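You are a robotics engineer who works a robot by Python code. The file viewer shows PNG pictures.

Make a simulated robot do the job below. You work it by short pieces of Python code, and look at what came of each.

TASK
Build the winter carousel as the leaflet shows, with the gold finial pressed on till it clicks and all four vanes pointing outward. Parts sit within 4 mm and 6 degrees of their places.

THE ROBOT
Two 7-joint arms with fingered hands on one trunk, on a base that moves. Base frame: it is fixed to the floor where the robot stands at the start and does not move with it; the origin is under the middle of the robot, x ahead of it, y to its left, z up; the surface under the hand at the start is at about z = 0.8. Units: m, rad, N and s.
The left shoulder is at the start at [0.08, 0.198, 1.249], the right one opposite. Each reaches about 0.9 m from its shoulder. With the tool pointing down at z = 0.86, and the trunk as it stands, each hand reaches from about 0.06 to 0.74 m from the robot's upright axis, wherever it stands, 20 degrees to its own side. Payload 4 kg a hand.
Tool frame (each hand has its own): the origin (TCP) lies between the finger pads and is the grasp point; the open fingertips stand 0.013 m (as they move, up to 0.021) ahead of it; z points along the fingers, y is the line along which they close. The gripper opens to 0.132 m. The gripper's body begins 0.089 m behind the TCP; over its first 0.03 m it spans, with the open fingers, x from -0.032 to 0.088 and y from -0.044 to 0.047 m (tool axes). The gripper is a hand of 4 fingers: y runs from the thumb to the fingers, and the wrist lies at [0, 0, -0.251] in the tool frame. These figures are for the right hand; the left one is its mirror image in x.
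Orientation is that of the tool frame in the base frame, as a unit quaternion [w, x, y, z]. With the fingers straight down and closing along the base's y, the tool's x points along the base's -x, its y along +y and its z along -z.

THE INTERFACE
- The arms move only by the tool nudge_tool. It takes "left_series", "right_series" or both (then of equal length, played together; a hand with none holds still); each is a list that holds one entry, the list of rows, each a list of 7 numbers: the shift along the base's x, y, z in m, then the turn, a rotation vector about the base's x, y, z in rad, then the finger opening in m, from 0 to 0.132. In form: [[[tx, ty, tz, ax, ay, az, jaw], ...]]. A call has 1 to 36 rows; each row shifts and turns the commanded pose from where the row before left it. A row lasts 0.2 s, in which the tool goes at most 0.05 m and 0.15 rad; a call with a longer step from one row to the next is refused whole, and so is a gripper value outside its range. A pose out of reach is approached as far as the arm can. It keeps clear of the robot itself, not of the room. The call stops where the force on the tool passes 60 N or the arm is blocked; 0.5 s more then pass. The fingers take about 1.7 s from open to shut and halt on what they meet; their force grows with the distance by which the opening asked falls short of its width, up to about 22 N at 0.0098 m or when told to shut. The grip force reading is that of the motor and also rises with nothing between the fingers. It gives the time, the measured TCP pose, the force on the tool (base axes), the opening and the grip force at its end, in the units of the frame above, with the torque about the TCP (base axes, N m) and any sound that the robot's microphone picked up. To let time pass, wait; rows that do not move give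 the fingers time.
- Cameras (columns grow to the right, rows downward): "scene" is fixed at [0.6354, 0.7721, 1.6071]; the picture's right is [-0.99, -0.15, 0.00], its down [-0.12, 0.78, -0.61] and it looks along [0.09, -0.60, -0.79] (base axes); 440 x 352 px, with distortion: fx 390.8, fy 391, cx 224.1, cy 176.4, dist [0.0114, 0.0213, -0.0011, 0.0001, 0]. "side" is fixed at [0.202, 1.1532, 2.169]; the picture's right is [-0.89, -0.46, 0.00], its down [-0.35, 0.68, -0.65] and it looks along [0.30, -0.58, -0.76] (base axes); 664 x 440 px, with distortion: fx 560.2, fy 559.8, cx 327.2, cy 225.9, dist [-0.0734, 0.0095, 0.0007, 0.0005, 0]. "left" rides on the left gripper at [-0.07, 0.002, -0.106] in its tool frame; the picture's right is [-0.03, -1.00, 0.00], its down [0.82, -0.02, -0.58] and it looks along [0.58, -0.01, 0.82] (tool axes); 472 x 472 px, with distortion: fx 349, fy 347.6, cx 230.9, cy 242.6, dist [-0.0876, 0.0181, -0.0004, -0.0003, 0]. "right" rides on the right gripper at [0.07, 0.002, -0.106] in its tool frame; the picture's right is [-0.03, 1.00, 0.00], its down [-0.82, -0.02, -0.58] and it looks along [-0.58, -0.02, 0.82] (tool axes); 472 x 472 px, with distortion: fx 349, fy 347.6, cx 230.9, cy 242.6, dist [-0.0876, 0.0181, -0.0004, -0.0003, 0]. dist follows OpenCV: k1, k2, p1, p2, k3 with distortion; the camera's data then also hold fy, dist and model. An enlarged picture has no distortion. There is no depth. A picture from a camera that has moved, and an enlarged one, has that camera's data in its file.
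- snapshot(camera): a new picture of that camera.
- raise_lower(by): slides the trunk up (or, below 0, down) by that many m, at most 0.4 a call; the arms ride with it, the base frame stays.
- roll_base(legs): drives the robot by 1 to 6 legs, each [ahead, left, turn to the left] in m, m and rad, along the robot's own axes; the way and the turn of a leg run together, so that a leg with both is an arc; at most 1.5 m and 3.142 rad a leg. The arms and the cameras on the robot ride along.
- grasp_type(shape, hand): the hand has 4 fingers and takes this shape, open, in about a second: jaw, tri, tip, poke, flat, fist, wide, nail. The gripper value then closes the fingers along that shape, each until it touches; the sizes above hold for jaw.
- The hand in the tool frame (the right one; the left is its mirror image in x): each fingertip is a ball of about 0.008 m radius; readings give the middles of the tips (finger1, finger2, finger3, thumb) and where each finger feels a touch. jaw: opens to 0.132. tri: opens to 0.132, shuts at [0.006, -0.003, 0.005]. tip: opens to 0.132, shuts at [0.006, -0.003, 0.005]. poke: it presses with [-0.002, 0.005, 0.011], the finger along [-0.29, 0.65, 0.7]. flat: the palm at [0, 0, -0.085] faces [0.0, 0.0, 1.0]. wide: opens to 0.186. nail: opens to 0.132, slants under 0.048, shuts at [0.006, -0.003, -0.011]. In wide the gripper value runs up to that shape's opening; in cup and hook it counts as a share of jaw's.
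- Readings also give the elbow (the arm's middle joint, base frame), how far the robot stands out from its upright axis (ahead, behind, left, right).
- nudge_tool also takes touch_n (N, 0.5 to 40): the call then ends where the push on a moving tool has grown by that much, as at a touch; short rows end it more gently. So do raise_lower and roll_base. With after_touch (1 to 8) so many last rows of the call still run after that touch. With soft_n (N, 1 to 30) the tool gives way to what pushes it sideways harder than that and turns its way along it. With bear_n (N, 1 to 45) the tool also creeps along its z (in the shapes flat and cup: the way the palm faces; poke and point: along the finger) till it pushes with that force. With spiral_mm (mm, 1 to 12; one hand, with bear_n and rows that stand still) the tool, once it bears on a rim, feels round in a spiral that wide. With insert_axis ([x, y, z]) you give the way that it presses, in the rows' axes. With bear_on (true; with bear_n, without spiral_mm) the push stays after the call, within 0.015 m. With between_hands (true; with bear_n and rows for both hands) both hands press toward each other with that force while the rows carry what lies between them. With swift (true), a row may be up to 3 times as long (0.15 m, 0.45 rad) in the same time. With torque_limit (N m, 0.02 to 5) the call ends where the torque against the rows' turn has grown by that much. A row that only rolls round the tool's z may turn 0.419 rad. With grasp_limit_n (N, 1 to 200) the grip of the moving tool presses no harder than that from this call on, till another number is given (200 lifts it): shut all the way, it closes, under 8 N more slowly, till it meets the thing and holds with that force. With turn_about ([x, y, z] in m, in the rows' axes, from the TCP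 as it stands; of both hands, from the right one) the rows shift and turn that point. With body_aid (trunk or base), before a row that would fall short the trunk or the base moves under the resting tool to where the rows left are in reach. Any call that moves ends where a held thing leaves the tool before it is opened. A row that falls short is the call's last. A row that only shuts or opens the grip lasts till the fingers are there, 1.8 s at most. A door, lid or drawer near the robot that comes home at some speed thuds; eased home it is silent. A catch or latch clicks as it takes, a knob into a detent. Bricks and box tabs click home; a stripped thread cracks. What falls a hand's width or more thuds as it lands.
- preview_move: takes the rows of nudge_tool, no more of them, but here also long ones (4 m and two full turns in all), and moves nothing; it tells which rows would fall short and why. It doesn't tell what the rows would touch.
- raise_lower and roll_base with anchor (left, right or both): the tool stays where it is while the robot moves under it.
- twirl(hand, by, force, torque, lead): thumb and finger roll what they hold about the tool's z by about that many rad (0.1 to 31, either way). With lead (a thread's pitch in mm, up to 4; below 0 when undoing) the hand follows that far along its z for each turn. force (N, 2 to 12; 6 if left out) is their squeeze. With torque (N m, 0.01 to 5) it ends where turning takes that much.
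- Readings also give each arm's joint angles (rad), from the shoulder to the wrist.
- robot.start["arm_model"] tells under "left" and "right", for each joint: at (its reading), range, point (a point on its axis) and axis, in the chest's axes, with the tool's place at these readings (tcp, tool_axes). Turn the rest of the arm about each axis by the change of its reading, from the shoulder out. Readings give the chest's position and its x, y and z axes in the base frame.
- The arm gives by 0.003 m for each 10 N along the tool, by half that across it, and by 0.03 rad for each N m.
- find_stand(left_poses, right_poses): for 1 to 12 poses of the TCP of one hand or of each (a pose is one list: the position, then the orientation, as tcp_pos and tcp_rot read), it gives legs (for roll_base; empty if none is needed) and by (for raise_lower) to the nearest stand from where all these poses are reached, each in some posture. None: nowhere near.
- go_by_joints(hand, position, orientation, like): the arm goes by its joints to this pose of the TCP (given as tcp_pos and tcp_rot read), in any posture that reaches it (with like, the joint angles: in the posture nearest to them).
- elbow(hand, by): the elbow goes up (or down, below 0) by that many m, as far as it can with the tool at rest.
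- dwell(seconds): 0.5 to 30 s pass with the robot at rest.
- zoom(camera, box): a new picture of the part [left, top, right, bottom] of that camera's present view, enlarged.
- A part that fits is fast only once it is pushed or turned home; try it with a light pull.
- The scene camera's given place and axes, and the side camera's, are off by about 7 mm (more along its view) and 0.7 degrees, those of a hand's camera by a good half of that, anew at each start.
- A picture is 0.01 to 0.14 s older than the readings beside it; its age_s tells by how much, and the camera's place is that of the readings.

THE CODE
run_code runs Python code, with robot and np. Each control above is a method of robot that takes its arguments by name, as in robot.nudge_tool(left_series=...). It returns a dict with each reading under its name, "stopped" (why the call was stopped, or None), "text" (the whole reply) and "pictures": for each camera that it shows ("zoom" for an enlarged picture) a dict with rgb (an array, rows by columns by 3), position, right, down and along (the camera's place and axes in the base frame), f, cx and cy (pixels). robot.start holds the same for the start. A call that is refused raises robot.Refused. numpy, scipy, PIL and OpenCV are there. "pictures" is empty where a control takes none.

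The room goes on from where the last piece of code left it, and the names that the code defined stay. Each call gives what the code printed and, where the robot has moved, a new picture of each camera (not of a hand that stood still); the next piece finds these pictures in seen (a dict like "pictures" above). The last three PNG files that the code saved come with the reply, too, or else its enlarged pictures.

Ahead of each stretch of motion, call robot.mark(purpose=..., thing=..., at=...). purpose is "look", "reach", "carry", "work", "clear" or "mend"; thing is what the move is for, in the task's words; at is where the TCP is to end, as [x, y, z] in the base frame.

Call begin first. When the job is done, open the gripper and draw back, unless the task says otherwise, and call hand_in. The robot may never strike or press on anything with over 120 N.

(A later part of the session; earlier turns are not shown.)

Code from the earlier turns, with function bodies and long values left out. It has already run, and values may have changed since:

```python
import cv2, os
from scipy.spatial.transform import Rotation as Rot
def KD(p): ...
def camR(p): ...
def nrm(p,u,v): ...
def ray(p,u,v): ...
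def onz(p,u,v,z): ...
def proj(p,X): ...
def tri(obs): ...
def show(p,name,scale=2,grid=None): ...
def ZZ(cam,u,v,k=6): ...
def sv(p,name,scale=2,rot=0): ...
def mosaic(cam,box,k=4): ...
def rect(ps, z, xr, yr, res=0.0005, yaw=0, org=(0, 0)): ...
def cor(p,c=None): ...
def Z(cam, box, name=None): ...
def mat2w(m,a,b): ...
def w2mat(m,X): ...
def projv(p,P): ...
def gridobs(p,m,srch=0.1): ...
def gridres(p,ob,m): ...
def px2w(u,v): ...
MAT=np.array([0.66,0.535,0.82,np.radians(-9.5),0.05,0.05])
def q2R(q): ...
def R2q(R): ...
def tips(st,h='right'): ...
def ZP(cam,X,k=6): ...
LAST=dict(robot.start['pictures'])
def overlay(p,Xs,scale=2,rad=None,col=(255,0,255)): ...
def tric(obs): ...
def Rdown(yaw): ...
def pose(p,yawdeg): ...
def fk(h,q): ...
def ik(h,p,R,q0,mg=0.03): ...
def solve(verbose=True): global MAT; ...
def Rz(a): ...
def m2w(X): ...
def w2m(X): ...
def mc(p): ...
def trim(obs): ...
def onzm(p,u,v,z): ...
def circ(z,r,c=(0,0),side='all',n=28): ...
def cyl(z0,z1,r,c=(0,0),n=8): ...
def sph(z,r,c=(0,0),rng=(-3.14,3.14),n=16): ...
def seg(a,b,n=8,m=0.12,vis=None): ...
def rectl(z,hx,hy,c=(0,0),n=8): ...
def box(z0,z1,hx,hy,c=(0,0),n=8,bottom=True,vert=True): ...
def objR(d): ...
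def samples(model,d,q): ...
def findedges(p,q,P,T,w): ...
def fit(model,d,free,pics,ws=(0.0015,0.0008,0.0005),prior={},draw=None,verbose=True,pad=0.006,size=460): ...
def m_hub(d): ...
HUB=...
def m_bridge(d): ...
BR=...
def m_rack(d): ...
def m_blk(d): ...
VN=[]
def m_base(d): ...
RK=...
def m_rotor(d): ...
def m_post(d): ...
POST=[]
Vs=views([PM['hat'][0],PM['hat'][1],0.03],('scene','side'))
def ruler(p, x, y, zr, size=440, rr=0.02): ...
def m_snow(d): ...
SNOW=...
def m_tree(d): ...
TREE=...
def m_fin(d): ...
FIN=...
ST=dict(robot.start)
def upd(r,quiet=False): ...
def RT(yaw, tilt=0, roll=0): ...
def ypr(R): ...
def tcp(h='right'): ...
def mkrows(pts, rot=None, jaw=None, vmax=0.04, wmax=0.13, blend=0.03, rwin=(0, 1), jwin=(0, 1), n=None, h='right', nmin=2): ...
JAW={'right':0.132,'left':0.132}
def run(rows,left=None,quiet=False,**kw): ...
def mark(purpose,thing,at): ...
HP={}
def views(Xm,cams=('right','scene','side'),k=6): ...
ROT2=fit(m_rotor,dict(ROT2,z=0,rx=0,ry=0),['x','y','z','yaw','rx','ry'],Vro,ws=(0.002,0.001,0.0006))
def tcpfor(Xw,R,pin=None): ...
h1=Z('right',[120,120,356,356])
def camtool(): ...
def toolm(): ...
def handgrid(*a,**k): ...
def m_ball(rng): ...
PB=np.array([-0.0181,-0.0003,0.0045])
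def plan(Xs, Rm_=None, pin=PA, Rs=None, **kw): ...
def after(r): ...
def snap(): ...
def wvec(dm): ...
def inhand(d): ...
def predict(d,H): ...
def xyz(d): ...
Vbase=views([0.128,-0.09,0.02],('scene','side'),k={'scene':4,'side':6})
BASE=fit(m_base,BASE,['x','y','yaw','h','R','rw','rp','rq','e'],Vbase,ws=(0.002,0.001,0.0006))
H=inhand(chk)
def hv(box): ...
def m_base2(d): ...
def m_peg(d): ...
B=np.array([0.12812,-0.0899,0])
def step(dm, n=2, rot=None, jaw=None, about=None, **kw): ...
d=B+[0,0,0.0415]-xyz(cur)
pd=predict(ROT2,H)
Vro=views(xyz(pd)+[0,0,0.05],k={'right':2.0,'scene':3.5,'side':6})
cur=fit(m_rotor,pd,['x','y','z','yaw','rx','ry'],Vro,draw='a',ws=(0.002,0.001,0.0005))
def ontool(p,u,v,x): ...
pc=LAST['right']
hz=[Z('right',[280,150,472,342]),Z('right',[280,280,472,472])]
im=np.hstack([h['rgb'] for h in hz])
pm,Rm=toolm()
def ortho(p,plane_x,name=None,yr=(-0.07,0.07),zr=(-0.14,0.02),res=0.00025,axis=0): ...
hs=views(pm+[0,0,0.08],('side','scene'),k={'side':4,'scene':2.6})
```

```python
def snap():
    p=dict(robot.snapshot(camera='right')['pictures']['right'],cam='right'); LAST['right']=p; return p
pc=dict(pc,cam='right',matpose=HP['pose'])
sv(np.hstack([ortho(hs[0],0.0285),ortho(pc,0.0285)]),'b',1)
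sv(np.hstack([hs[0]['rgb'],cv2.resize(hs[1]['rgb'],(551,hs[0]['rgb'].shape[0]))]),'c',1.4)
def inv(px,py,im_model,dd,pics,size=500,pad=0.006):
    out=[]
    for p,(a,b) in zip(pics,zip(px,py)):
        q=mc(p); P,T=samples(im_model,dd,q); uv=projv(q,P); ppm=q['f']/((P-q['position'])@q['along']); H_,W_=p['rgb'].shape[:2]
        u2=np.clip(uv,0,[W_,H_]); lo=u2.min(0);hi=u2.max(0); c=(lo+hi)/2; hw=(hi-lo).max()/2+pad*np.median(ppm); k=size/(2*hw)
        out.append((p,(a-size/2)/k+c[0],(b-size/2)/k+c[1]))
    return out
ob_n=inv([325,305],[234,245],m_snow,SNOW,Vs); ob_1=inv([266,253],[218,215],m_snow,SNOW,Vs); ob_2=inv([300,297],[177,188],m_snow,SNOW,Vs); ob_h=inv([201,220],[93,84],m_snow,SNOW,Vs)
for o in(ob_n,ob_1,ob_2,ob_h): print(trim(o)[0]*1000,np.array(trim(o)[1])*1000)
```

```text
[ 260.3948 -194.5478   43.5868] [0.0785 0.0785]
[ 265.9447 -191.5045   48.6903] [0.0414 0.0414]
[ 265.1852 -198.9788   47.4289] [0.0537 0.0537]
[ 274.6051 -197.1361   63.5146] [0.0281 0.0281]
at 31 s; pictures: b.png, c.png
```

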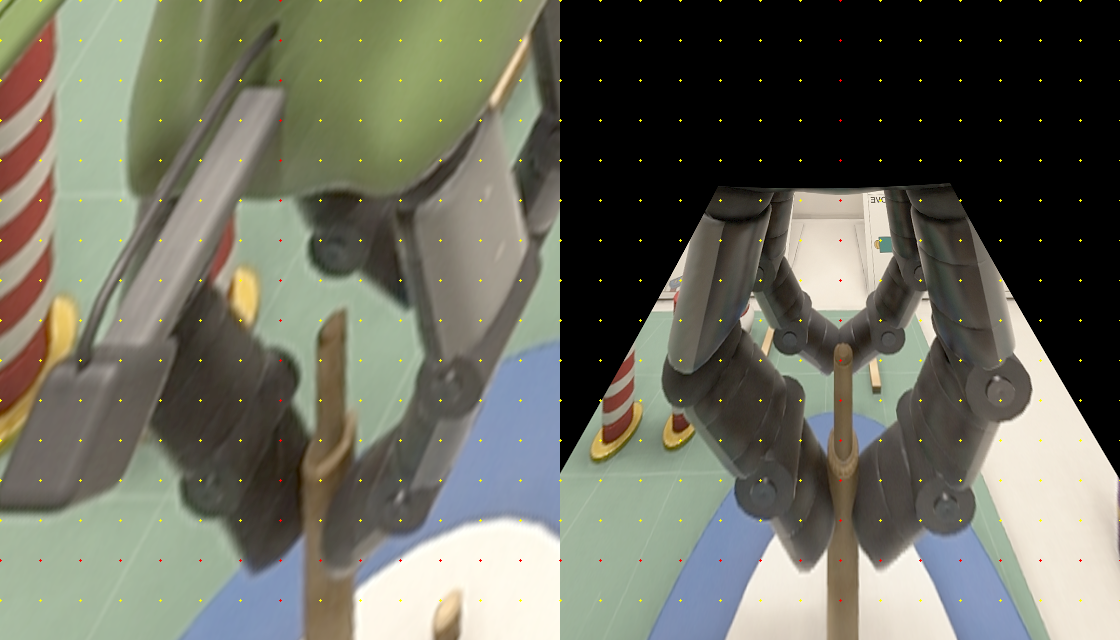

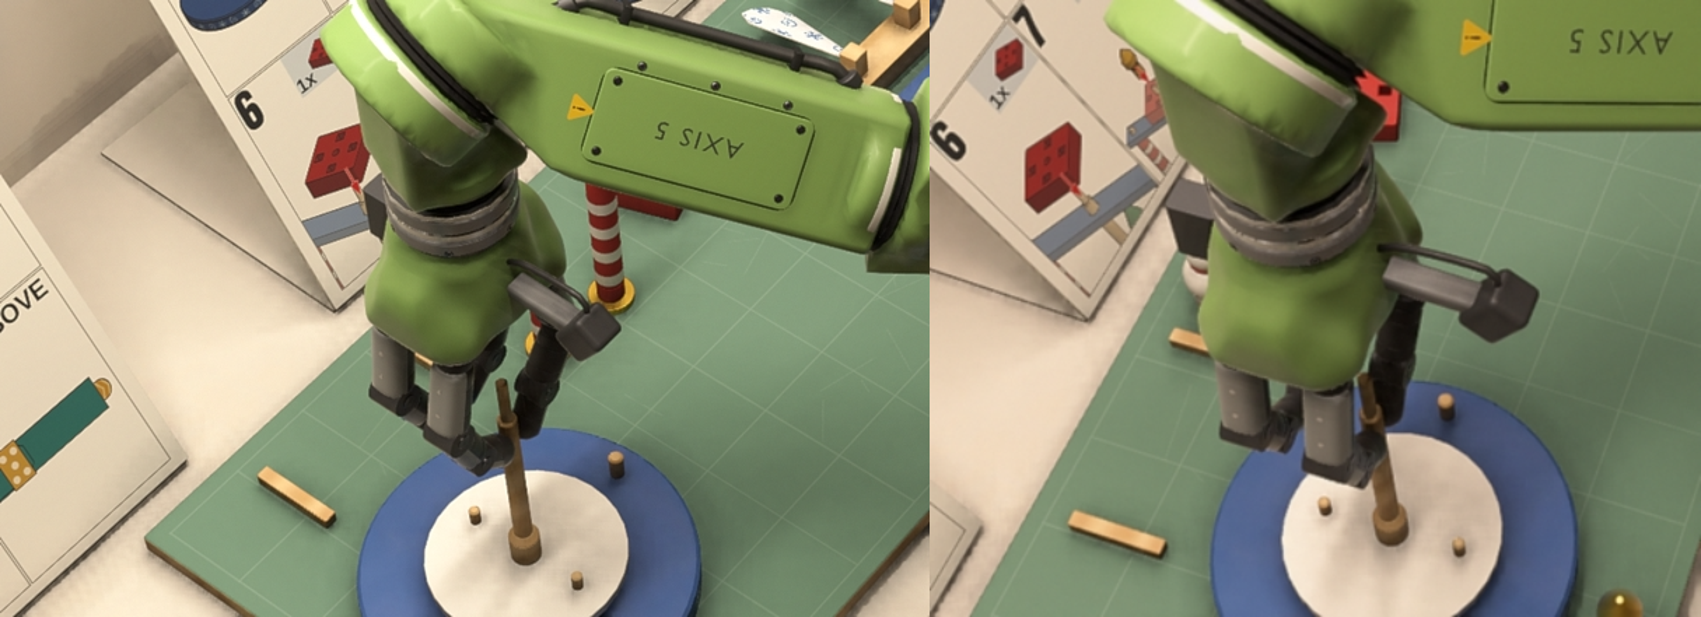

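```python
def cloud_rev(x,y,z0,prof,ds=0.0015):
    P=[]; prof=np.array(prof,float)/1000
    for (r0,a0),(r1,a1) in zip(prof[:-1],prof[1:]):
        for t in np.linspace(0,1,int(np.hypot(r1-r0,a1-a0)/ds)+2):
            r=r0+(r1-r0)*t; a=np.linspace(0,2*np.pi,int(2*np.pi*r/ds)+1,endpoint=False); P.append(np.c_[x+r*np.cos(a),y+r*np.sin(a),np.full(len(a),z0+a0+(a1-a0)*t)])
    return np.vstack(P)
def cloud_box(x,y,z0,hx,hy,h,yaw=0,ds=0.002):
    g=lambda a,b:np.linspace(a,b,int((b-a)/ds)+2)
    P=np.stack(np.meshgrid(g(-hx,hx),g(-hy,hy),g(0,h)),-1).reshape(-1,3)
    P=P[(abs(P[:,0])>hx-1e-6)|(abs(P[:,1])>hy-1e-6)|(P[:,2]>h-1e-6)|(P[:,2]<1e-6)]
    return P@Rz(yaw).T+[x,y,z0]
PR={'post':[(12.6,0),(12.6,4.5),(8,4.5),(8,105),(4,105),(4,120),(0,120)],
 'snow':[(0,0),(12,0),(12,12),(14.5,20),(14.5,29),(9.5,37),(10.5,45),(10.5,54),(6.4,54),(6.4,63.5),(0,63.5)],
 'tree':[(0,0),(12,0),(12,12),(16,12),(9.5,29),(13,29),(6.5,45),(9,45),(0,65)],
 'fin':[(0,0),(6.9,0),(6.9,16),(10.3,22),(10.3,32),(1.7,44),(0,44)],
 'rotor':[(52,0),(52,6),(8,6),(8,24),(5,24),(5,122),(3,122),(3,150),(0,150)],
 'base':[(88,0),(88,18),(50,18)]}
OB={'post1':cloud_rev(POST[0]['x'],POST[0]['y'],0,PR['post']),'post2':cloud_rev(POST[1]['x'],POST[1]['y'],0,PR['post']),
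 'snow':cloud_rev(.2748,-.1972,0,PR['snow']),'tree':cloud_rev(TREE['x'],TREE['y'],0,PR['tree']),'fin':cloud_rev(FIN['x'],FIN['y'],0,PR['fin']),
 'rotor':cloud_rev(B[0],B[1],0.022,PR['rotor'],0.002),'base':np.vstack([cloud_rev(B[0],B[1],0,PR['base'],0.004)]+[cloud_rev(B[0],B[1]+s*0.071,0.018,[(4,0),(4,16),(0,16)]) for s in(1,-1)]),
 'hub':cloud_box(HUB['x'],HUB['y'],0,.025,.025,.016,HUB['yaw']),'bridge':cloud_box(BR['x'],BR['y'],0,.013,.084,.008,BR['yaw']),
 'rack':cloud_box(RK['x'],RK['y'],0,.0122,.093,.018),
 'slats':np.vstack([cloud_box(.256,-.168,0,.026,.004,.009),cloud_box(.256,-.061,0,.026,.004,.009)])}
for i,v in enumerate(VN): OB['vane%d'%i]=np.vstack([cloud_box(v['x'],v['y'],.016,.006,.006,.02),cloud_box(v['x']+.042,v['y'],.018,.036,.015,.03,ds=0.004)])
Yl,Tl=np.meshgrid(np.arange(-0.62,0.3,0.008),np.arange(0,0.28,0.008)); OB['leaflet']=np.c_[0.325+Tl.ravel()*0.35,Yl.ravel(),Tl.ravel()*0.94-0.005]
def sd_seg(P,a,b):
    a=np.array(a);ab=np.array(b)-a; t=np.clip((P-a)@ab/(ab@ab),0,1); return np.linalg.norm(P-a-t[:,None]*ab,axis=1)
def sd_box(P,lo,hi):
    q=np.maximum(np.array(lo)-P,P-np.array(hi)); return np.linalg.norm(np.maximum(q,0),axis=1)+np.minimum(q.max(1),0)
def hand_sd(P,gA,gB):
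    out={}
    for nm,x,g in(('A',0.0182,gA),('B',-0.0182,gB)):
        gm=g*1000; dip=np.interp(gm,[8,12.5,26.6,74],[20,24,37,76])/1000; pip=np.interp(gm,[8,12.5,26.6,74],[38,41,50,68])/1000
        Q=np.c_[P[:,0],abs(P[:,1]),P[:,2]]
        out[nm]=np.minimum.reduce([sd_seg(Q,(x,g,0.005),(x,dip,-0.0155))-0.0082,sd_seg(Q,(x,dip,-0.0155),(x,pip,-0.044))-0.010,sd_seg(Q,(x,pip,-0.044),(x,0.03,-0.092))-0.011])
    out['body']=np.minimum.reduce([sd_box(P,(-.033,-.046,-.25),(.035,.047,-.087)),sd_box(P,(.035,-.018,-.135),(.092,.018,-.089)),sd_box(P,(-.06,-.025,-.20),(-.03,.025,-.128))])
    return out
def clear_at(p,R,gA,gB,skip=(),held=None):
    res={}
    for k,C in OB.items():
        if k in skip: continue
        D=C-p; D=D[(D*D).sum(1)<0.28**2]
        if not len(D): continue
        P=D@R; sd=hand_sd(P,gA,gB)
        if held is not None: sd['held']=held(P)
        for nm,v in sd.items(): res[(k,nm)]=v.min()
    return res
def gofj(j): return np.interp(j,[0,0.024,0.04,0.132],[0.006,0.0176,0.0266,0.074])
def check(rows,skip=(),held=None,gA=None,gB=None,top=5,sub=2):
    p,R=toolm(); W=Rz(MAT[3]).T; best={}; j0=JAW['right']
    for i,rw in enumerate(rows):
        for s in range(sub):
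            p=p+W@np.array(rw[:3])/sub; R=Rot.from_rotvec(W@np.array(rw[3:6])/sub).as_matrix()@R; g=gofj(j0+(rw[6]-j0)*(s+1)/sub)
            for k,v in clear_at(p,R,g if gA is None else gA,g if gB is None else gB,skip,held).items():
                if v<best.get(k,(9,))[0]: best[k]=(v,i+1)
        j0=rw[6]
    print('rows',len(rows),'clearance:',[(k[0]+'-'+k[1],round(v[0]*1000,1),v[1]) for k,v in sorted(best.items(),key=lambda kv:kv[1][0])[:top]])
def prev(rows):
    for i in range(0,1): print(robot.preview_move(right_series=[rows[:36]])['text'].split('\n')[0])
SN=np.array([0.2748,-0.1972,0.0393]); Rs_=RT(15.5)
pm,Rm=toolm(); X0=pm+Rm@PB
JAW['right']=0.0
rows,end=plan([X0+[0,0,0.075],SN+[0,0,0.15],SN+[0,0,0.045]],Rs_,pin=PB,Rs=[Rm,Rs_,Rs_],blend=[0.03,0.05],jaw=(0.03,0.044),rwin=(0.2,0.7))
JAW['right']=0.03; check(rows); JAW['right']=0.0; prev(rows)
```

```text
rows 11 clearance: [('rotor-A', np.float64(7.0), 1), ('post1-A', np.float64(17.5), 10), ('post2-A', np.float64(19.0), 11), ('snow-B', np.float64(21.7), 11), ('rotor-B', np.float64(27.4), 1)]
every row is in reach
at 31 s; pictures: scene, side
```

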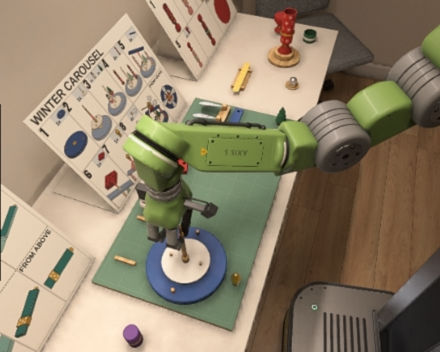

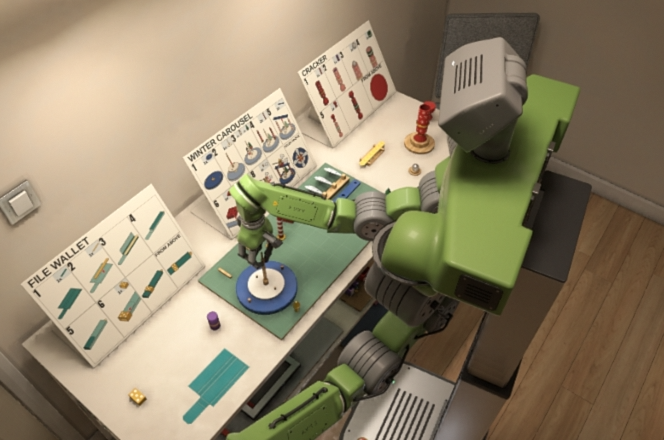

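```python
mark('clear','carousel rotor (white disc with shaft)',tcp()[0])
r=run([[0,0,0,0,0,0,0.03]])
mark('reach','snowman',end)
r=run(rows); snap(); handgrid()
Vro=views(B+[0,0,0.09],('scene','side'),k={'scene':3.5,'side':6})
RO=fit(m_rotor,dict(cur,rx=0,ry=0),['x','y','z','yaw','rx','ry'],Vro,draw='a',ws=(0.002,0.001,0.0005))
Vs2=views(SN,k={'right':3.5})
sv(np.hstack([Vs2[0]['rgb'],cv2.resize(Vs2[1]['rgb'],(590,472)),cv2.resize(Vs2[2]['rgb'],(712,472))]),'b',1)
pm,Rm=toolm(); print((pm+Rm@PB)*1000, ST['right_fingertips'])
```

```text
t=32.5 stopped: None | tcp [0.7873 0.4257 0.9458] ypr [-9.29  0.42  0.49] F [0.1, -0.6, 0.6] w 0.0293 g 0.1 | right joints allow a turn about the tool's z of: [1.92, -4.538]
t=35.1 stopped: None | tcp [0.8786 0.2978 0.9003] ypr [ 5.5  -0.1   0.35] F [0.2, 0.8, 0.5] w 0.0426 g 0.0 | right joints allow a turn about the tool's z of: [2.094, -4.014]
grid n 31 med 0.011 dc [-0.7267  0.0013  0.3524  0.6027  0.3341 -1.0415]
tool by grid - by reading (mm) [0.0886 0.2707 0.5062] ypr(mat) [15.48 -0.13  0.22]
x=128.16(0.09) y=-89.38(0.10) z=22.33(0.21) yaw=0.64(0.12) rx=-0.04(0.04) ry=-0.04(0.03) | n=276 inl=1.00
[ 274.6734 -196.9326   83.3879] [[0.0178, 0.03, 0.0062], [-0.0178, 0.0297, 0.0063], [-0.0182, -0.0296, 0.0059], [0.0179, -0.0304, 0.0053]]
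at 35 s; pictures: scene, right, side, a.png, b.png
```

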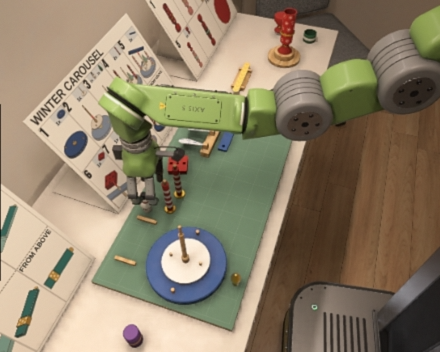

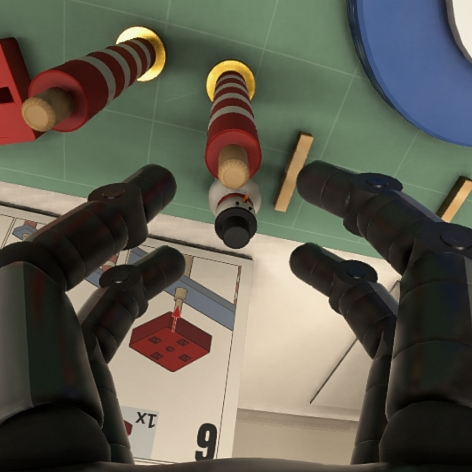

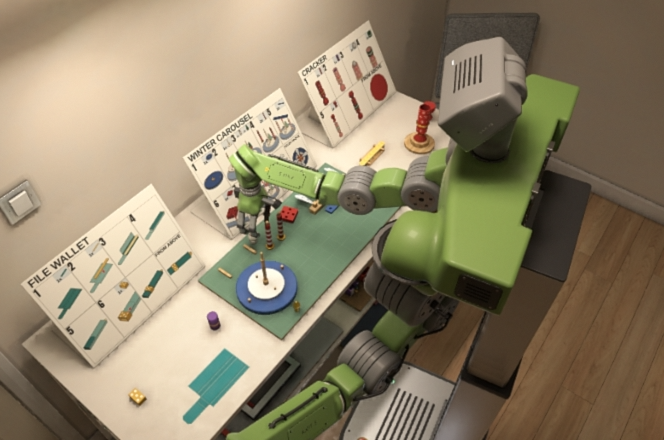

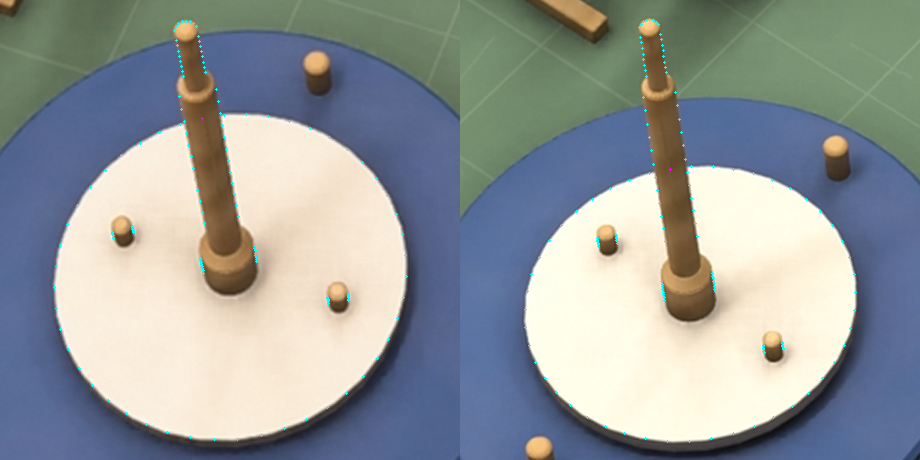

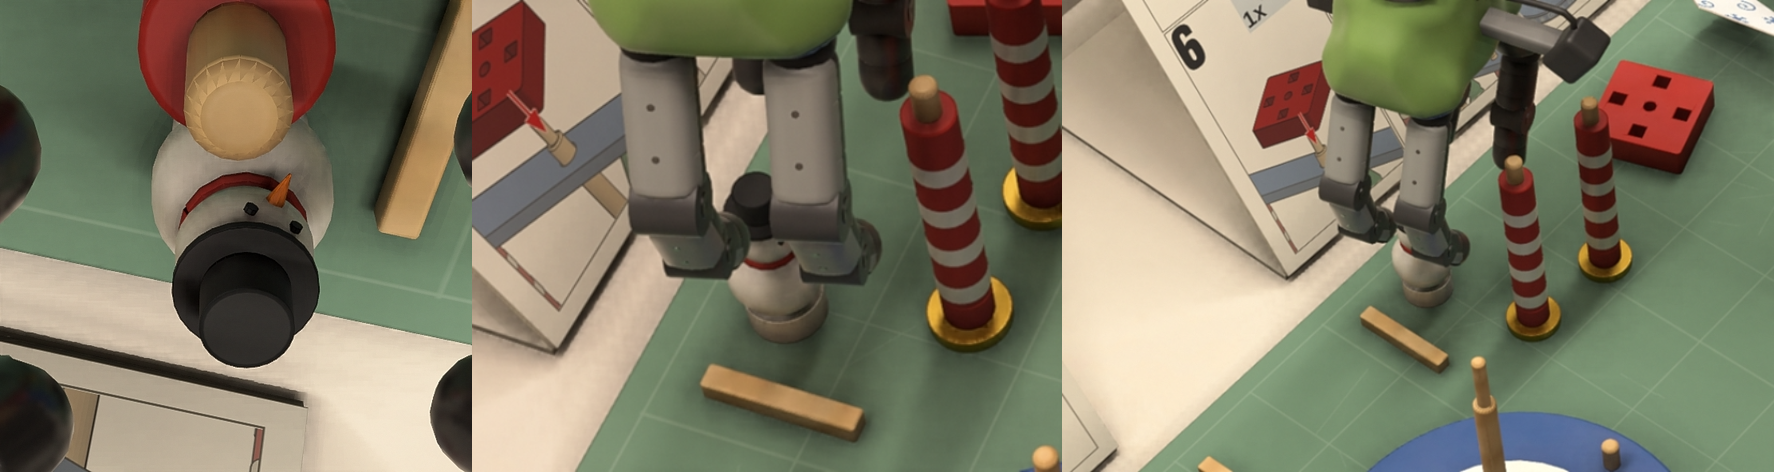

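```python
def m_snow(d): return [circ(0,d['rb'],side='front'),cyl(0.001,0.009,d['rb'],n=5),sph(d['zb'],d['r1'],rng=(0.9,2.0),n=8),sph(d['zb'],d['r1'],rng=(-2.0,-0.9),n=8),circ(d['zr'],d['rr'],n=28),circ(d['H'],d['rh'])]
hsn=views(SN+[0,0,0.012],('right',),k=5)
SNOW=fit(m_snow,dict(x=.2748,y=-.1972,z=0,rb=.012,zb=.025,r1=.0145,zr=.054,rr=.0104,H=.0635,rh=.0063),['x','y','rb','zb','r1','zr','rr','H','rh'],hsn+Vs,draw='a',size=600,ws=(0.001,0.0006,0.0004))
for i in range(2):
    POST[i]=fit(m_post,POST[i],['x','y','hf','rf','h','H'],views([POST[i]['x'],POST[i]['y'],0.08],k={'right':2.5}),ws=(0.001,0.0006,0.0004),draw='bc'[i])
sv(hsn[0],'c',2)
```

```text
x=274.35(0.04) y=-196.71(0.02) rb=12.05(0.04) zb=25.23(0.29) r1=14.72(0.06) zr=53.73(0.10) rr=10.69(0.03) H=64.60(0.07) rh=6.19(0.03) | n=260 inl=0.85
x=221.09(0.03) y=-212.26(0.02) hf=4.11(0.14) rf=12.59(0.04) h=104.34(0.13) H=119.90(0.11) | n=238 inl=0.87
x=216.55(0.05) y=-259.95(0.06) hf=4.13(0.16) rf=12.38(0.07) h=105.57(0.17) H=120.05(0.15) | n=232 inl=0.91
at 35 s; pictures: a.png, b.png, c.png
```

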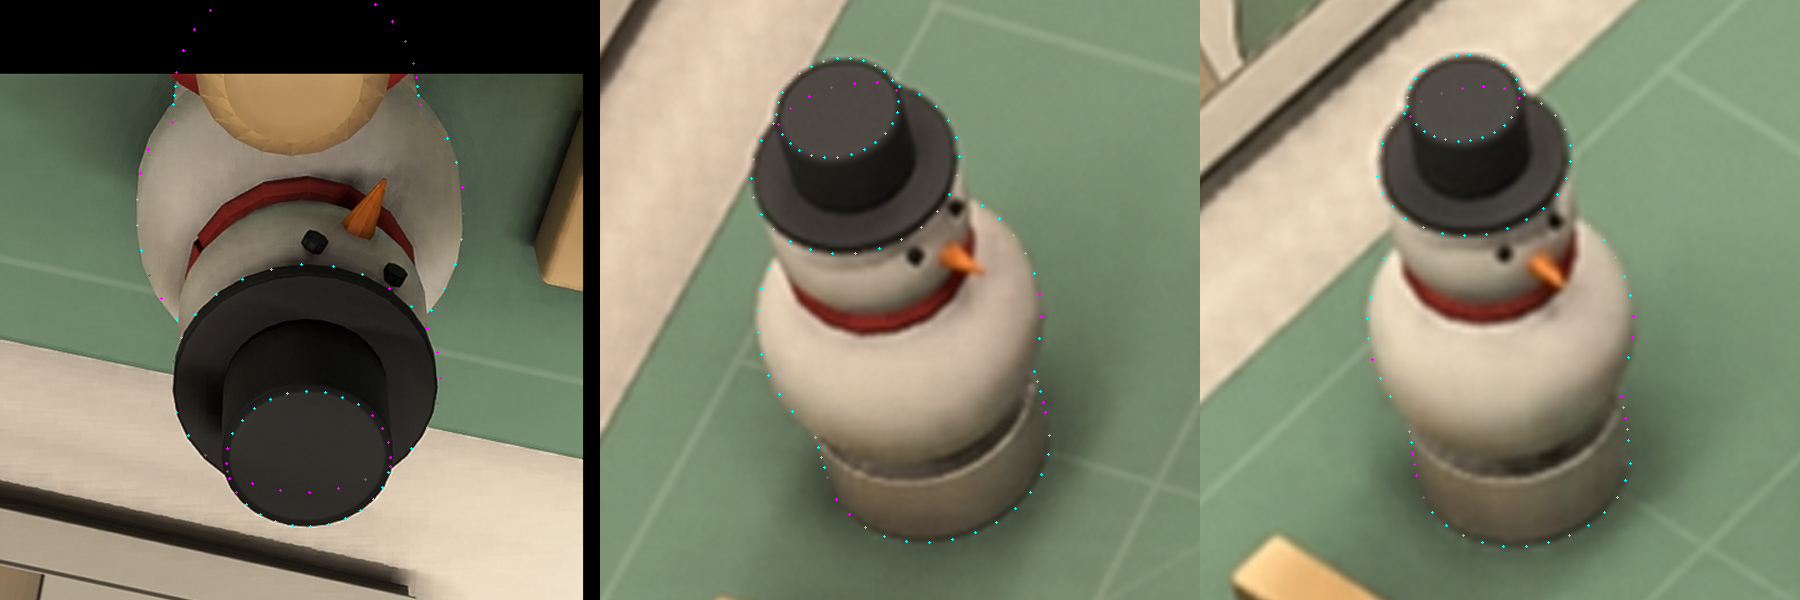

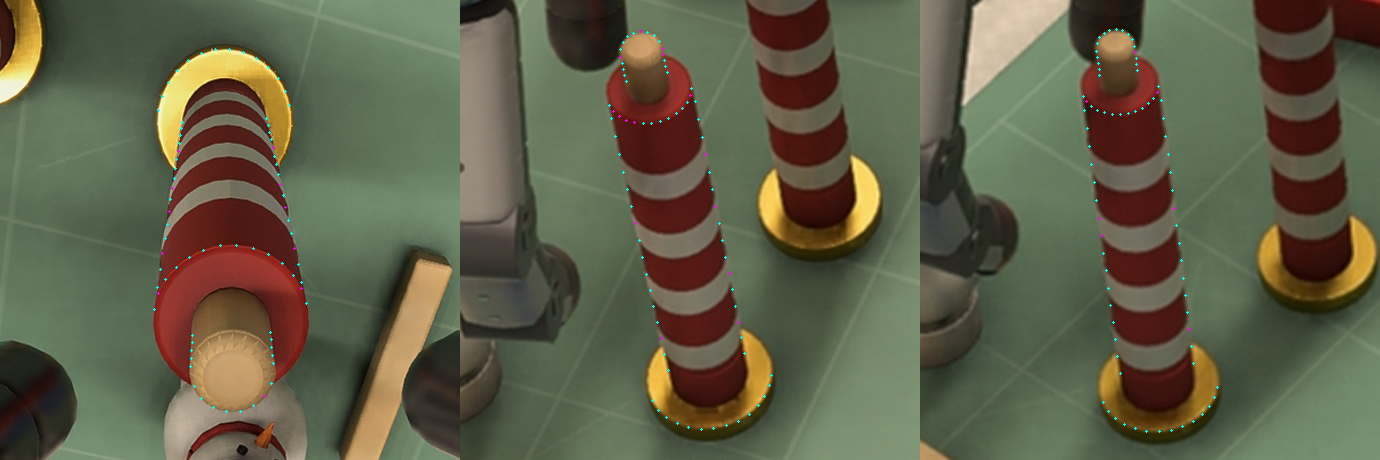

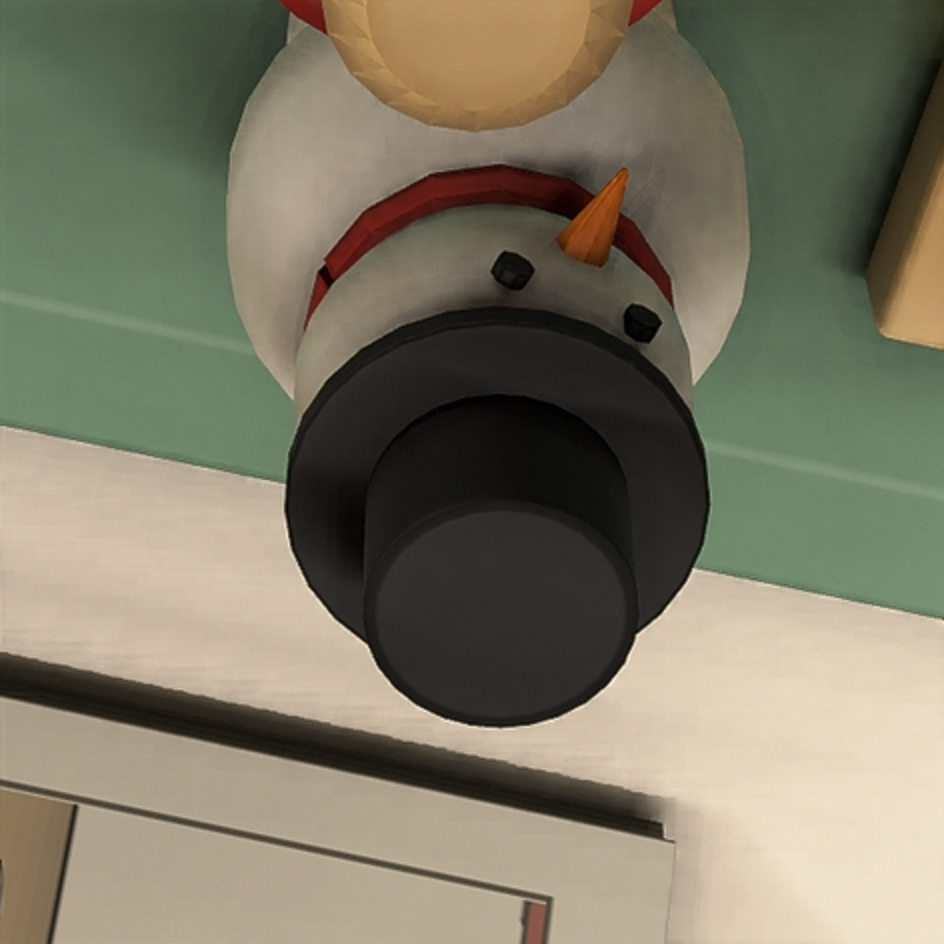

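```python
n_=trim(ob_n+[(hsn[0],625/2,170/2)])[0]; ea=trim(ob_1+[(hsn[0],642/2,322/2)])[0]; eb=trim(ob_2+[(hsn[0],512/2,271/2)])[0]
c0=xyz(SNOW); print(n_*1000,np.degrees(np.arctan2(*(n_-c0)[[1,0]])),np.degrees(np.arctan2(*((ea+eb)/2-c0)[[1,0]])))
NOSE=np.arctan2(*(n_-c0)[[1,0]])
OB['snow']=cloud_rev(c0[0],c0[1],0,PR['snow']); OB['post1']=cloud_rev(POST[0]['x'],POST[0]['y'],0,PR['post'])
G=c0+[0,0,0.040]; Rs_=RT(15.5)
rows,end=plan([G],Rs_,pin=PB+[0,0.0005,0],jaw=0.036,jwin=(0.4,1),vmax=0.015)
check(rows)
mark('reach','snowman',end)
r=run(rows); snap(); handgrid(add=False)
pm,Rm=toolm(); print('pinch - target',(pm+Rm@PB-G)*1000, ST['right_fingertips'])
print('post in tool',((xyz(POST[0])+[0,0,0.04]-pm)@Rm)*1000)
Vs2=views(G,k={'right':3})
sv(np.hstack([Vs2[0]['rgb'],cv2.resize(Vs2[1]['rgb'],(590,472)),cv2.resize(Vs2[2]['rgb'],(712,472))]),'b',1)
```

```text
[ 259.7751 -193.8355   44.8728] 168.84350005296383 168.82124491769653
rows 4 clearance: [('snow-B', np.float64(5.6), 4), ('post1-body', np.float64(11.5), 4), ('post1-A', np.float64(14.4), 4), ('post2-A', np.float64(17.3), 4), ('post2-body', np.float64(19.3), 4)]
t=36.6 stopped: None | tcp [0.8796 0.2974 0.8568] ypr [ 5.39  0.34 -0.13] F [1.0, -0.9, 0.5] w 0.0357 g 0.1 | right joints allow a turn about the tool's z of: [1.92, -4.014]
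grid n 12 med 0.009 dc [-1.026  -0.9783  0.2024  0.4524 -0.3682 -1.1362]
tool by grid - by reading (mm) [-0.8871  0.543   0.6516] ypr(mat) [15.42  0.18 -0.2 ]
pinch - target [ 0.4347 -0.2162  0.1321] [[0.0172, 0.0252, 0.0048], [-0.0176, 0.0243, 0.0052], [-0.0182, -0.025, 0.0052], [0.018, -0.0264, 0.0045]]
post in tool [37.7372 -0.7988  4.4633]
at 37 s; pictures: scene, right, side, b.png
```

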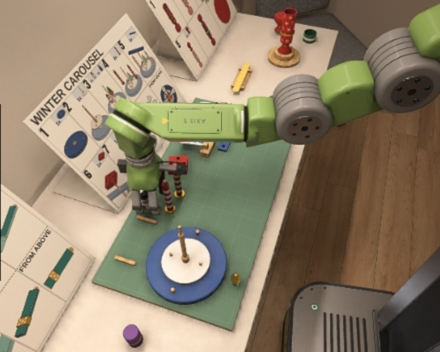

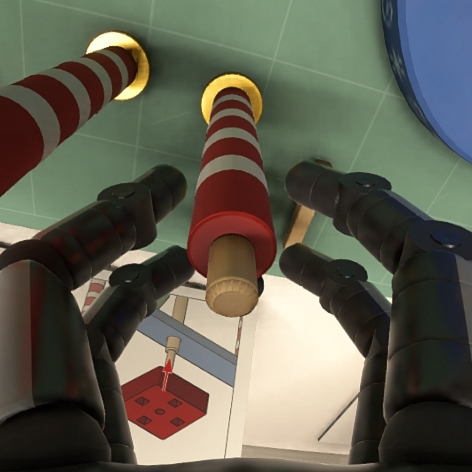

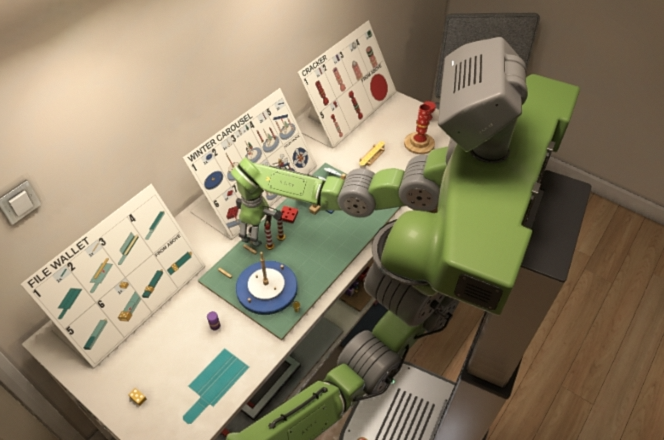

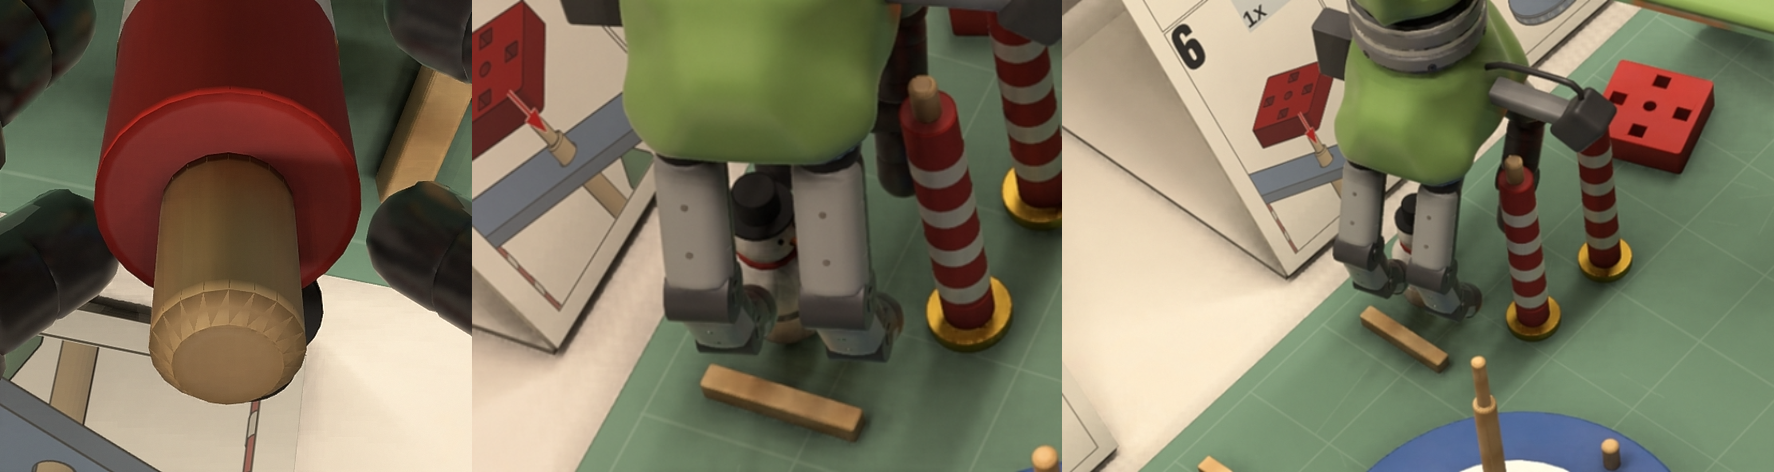

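```python
ST['right_touch']=None
r=run([[0,0,0,0,0,0,0.011]],grasp_limit_n=12); print(ST['right_fingertips'],ST['right_touch'])
snap(); handgrid(add=False)
Vs2=views(G,k={'right':3})
sv(np.hstack([Vs2[0]['rgb'],cv2.resize(Vs2[1]['rgb'],(590,472)),cv2.resize(Vs2[2]['rgb'],(712,472))]),'b',1)
H=inhand(dict(SNOW,yaw=NOSE)); print(H[0]*1000)
```

```text
t=40.0 stopped: None | tcp [0.8794 0.2972 0.857 ] ypr [5.39 0.01 0.11] F [0.4, 0.2, -0.4] w 0.015 g 8.7 | right joints allow a turn about the tool's z of: [1.92, -4.014]
[[0.0189, 0.004, 0.0007], [-0.0182, 0.0139, 0.0035], [-0.0175, -0.0142, 0.0045], [0.0182, -0.0093, 0.0021]] [None, [-0.0191, 0.0095, 0.0037], [-0.0187, -0.01, 0.0035], None]
grid n 17 med 0.014 dc [ 0.3562  0.6977  0.919  -0.0036  1.0867 -0.5556]
tool by grid - by reading (mm) [-0.9589  0.6417  0.7375] ypr(mat) [15.44  0.01 -0.03]
[-18.0051   0.0945  44.865 ]
at 40 s; pictures: scene, right, side, b.png
```

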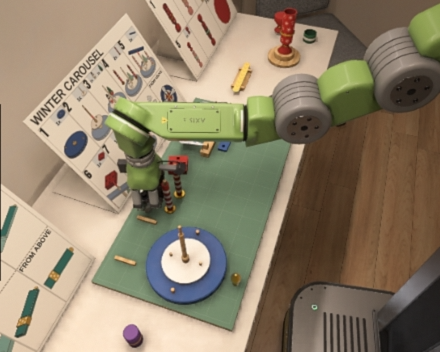

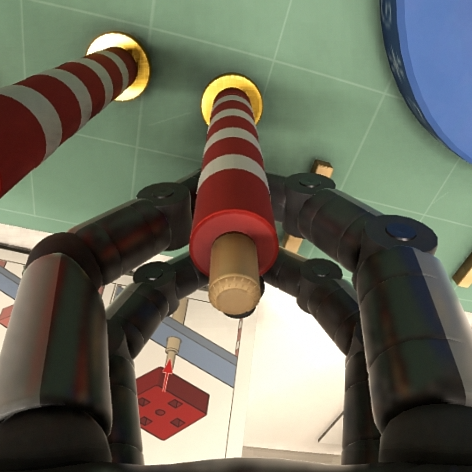

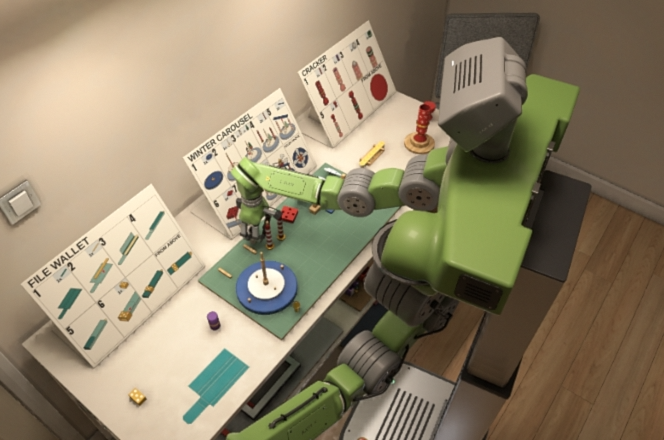

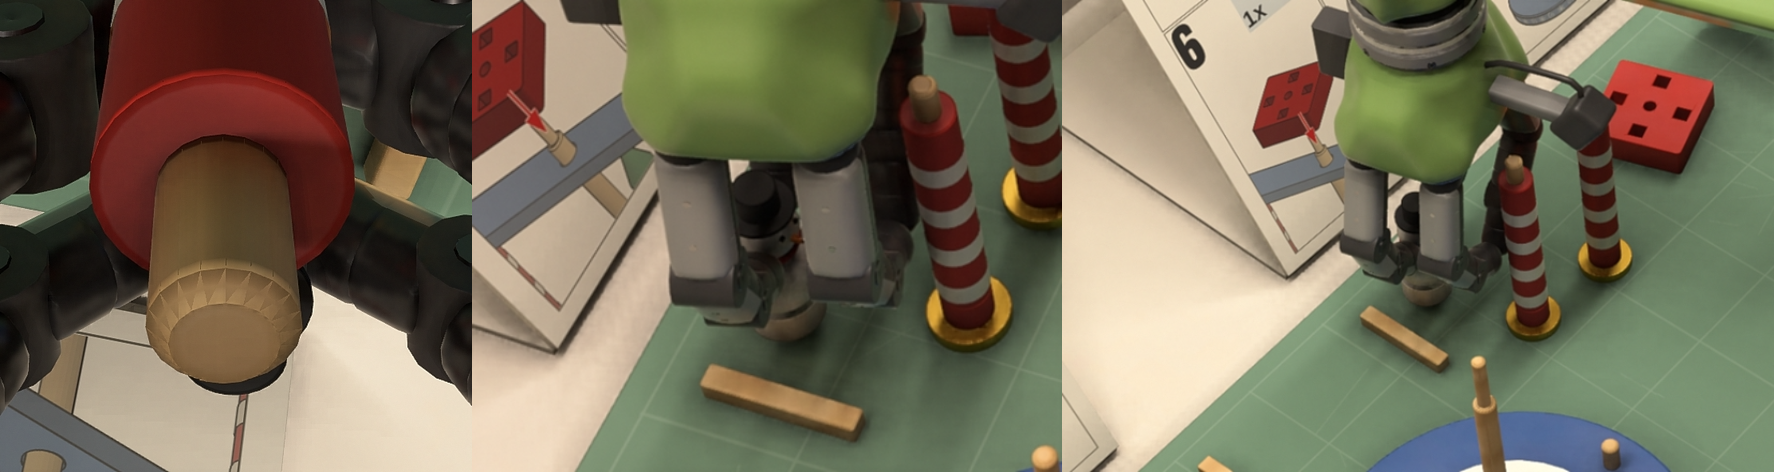

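```python
def heldcyl(H,r,h):
    def f(P):
        Q=(P-H[0])@H[1]; q=np.c_[np.hypot(Q[:,0],Q[:,1])-r,np.maximum(-Q[:,2],Q[:,2]-h)]
        return np.linalg.norm(np.maximum(q,0),axis=1)+np.minimum(q.max(1),0)
    return f
def rpeg(RO,s): return xyz(RO)+objR(RO)@np.array([s*0.034,0,0.006])
Tg=rpeg(RO,-1); Tg[2]=0.028; print(Tg)
Rt=Rz(RO['yaw']+np.pi)@H[1].T; print(ypr(Rt))
X0=xyz(SNOW); Rm=toolm()[1]
Xs=[X0+[0.004,0.001,0.02],X0+[0.004,0.001,0.115],[0.14,-0.19,0.115],[0.065,-0.135,0.075],Tg+[0,0,0.030],Tg+[0,0,0.013]]
rows,end=plan(Xs,Rt,pin=H[0],Rs=[Rm,Rm,Rt,Rt,Rt,Rt],blend=[0.01,0.03,0.06,0.04,0.012],vmax=0.035,rwin=(0.25,0.7))
check(rows,skip=('snow',),held=heldcyl(H,0.0147,0.064),gA=0.008,gB=0.018,top=8,sub=4); prev(rows)
```

```text
[ 0.0942 -0.0898  0.028 ]
[27.24  0.01 -0.03]
rows 16 clearance: [('post1-held', np.float64(0.1), 7), ('post1-A', np.float64(4.6), 1), ('slats-held', np.float64(9.6), 2), ('rotor-held', np.float64(11.3), 16), ('rotor-body', np.float64(12.2), 16), ('post1-body', np.float64(12.9), 1), ('rotor-B', np.float64(16.9), 15), ('post2-A', np.float64(18.3), 1)]
every row is in reach
at 40 s; pictures: scene, side
```

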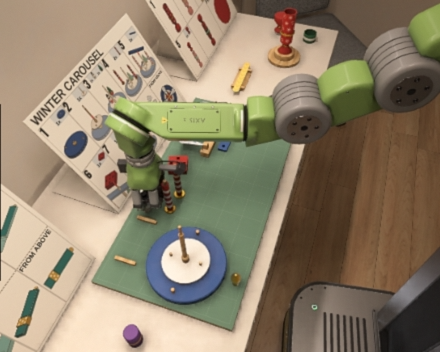

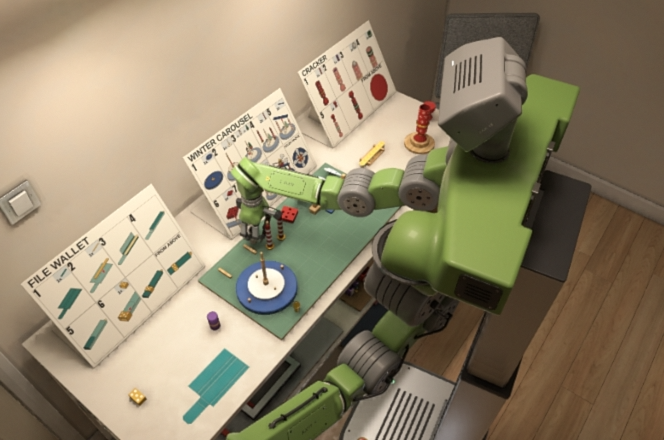

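```python
Xs=[X0+[0.004,0.001,0.02],X0+[0.005,0.003,0.14],[0.15,-0.18,0.138],[0.062,-0.135,0.08],Tg+[0,0,0.030],Tg+[0,0,0.013]]
rows,end=plan(Xs,Rt,pin=H[0],Rs=[Rm,Rm,Rt,Rt,Rt,Rt],blend=[0.01,0.035,0.06,0.04,0.012],vmax=0.033,rwin=(0.28,0.7))
check(rows,skip=('snow',),held=heldcyl(H,0.0147,0.064),gA=0.008,gB=0.018,top=8,sub=4); prev(rows); print(np.array(rows)[:,:3]*1000)
```

```text
rows 18 clearance: [('post1-A', np.float64(4.6), 1), ('slats-held', np.float64(9.6), 2), ('rotor-held', np.float64(11.3), 18), ('rotor-body', np.float64(12.2), 18), ('post1-body', np.float64(12.7), 1), ('rotor-B', np.float64(16.9), 18), ('post2-A', np.float64(18.3), 1), ('post1-held', np.float64(19.9), 8)]
every row is in reach
[[  0.7093   0.0514   3.4497]
 [  2.0645   0.1544  10.3615]
 [  1.464    0.2621  17.5281]
 [  0.273    0.3695  24.6517]
 [  0.3412   0.4618  30.8146]
 [ -1.2865   0.8958  31.5544]
 [-21.2012   5.8404  20.1744]
 [-30.6338   7.9293   0.6016]
 [-30.5235   8.4065  -1.2538]
 [-29.2968  10.8101  -5.185 ]
 [-26.9539  13.4005  -9.7881]
 [-23.6486  15.586  -14.1486]
 [-20.8561  17.2117 -16.4389]
 [ -4.9453  22.9703 -17.9048]
 [ 14.5827  16.9473  -9.9967]
 [ 10.0833   9.9804  -9.6527]
 [  1.4282   1.4136 -10.2451]
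 [  0.       0.      -3.5223]]
at 40 s; pictures: scene, side
```

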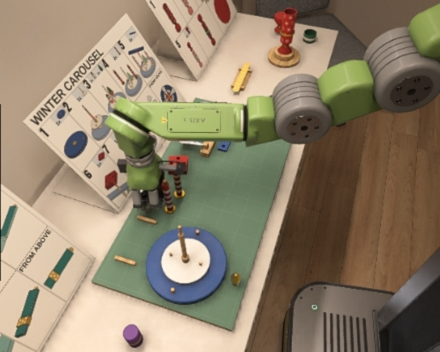

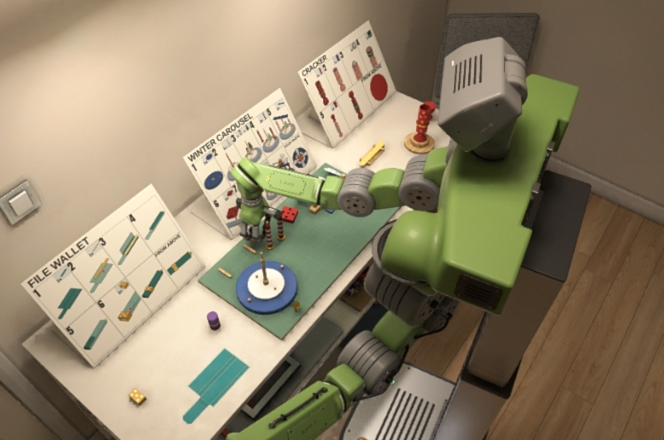

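```python
def strip(V,name,h=472):
    sv(np.hstack([cv2.resize(p['rgb'],(int(p['rgb'].shape[1]*h/p['rgb'].shape[0]),h),interpolation=cv2.INTER_CUBIC) for p in V]),name,1)
mark('carry','snowman',end)
r=run(rows); print(ST['right_fingertips'],ST['right_touch']); snap(); handgrid()
pd=predict(SNOW,H); print('pred',xyz(pd)*1000)
V=views(xyz(pd)+[0,0,0.025],k={'right':2.5})
cur=fit(m_snow,pd,['x','y','z','rx','ry'],V,draw='a',size=560,ws=(0.002,0.001,0.0005))
print('offset',(xyz(cur)-Tg)*1000)
```

```text
t=44.1 stopped: None | tcp [0.7195 0.4301 0.899 ] ypr [17.14 -0.    0.  ] F [-0.8, -0.3, -0.7] w 0.0154 g 10.2 | right joints allow a turn about the tool's z of: [2.269, -4.189]
[[0.0189, 0.004, 0.0007], [-0.0182, 0.0139, 0.0035], [-0.0175, -0.0142, 0.0045], [0.0182, -0.0093, 0.0021]] [None, [-0.0179, 0.0101, 0.0038], [-0.0187, -0.0099, 0.0037], None]
grid n 48 med 0.022 dc [ 0.4288  0.4638 -0.031   0.917   0.6441  0.2344]
tool by grid - by reading (mm) [0.9079 0.7688 0.2252] ypr(mat) [27.25 -0.11 -0.13]
pred [ 94.4529 -89.7912  41.449 ]
x=95.20(0.07) y=-89.70(0.06) z=42.53(0.08) rx=-0.16(0.08) ry=-0.92(0.10) | n=188 inl=0.68
offset [ 1.0484  0.0552 14.534 ]
at 44 s; pictures: scene, right, side, a.png
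```

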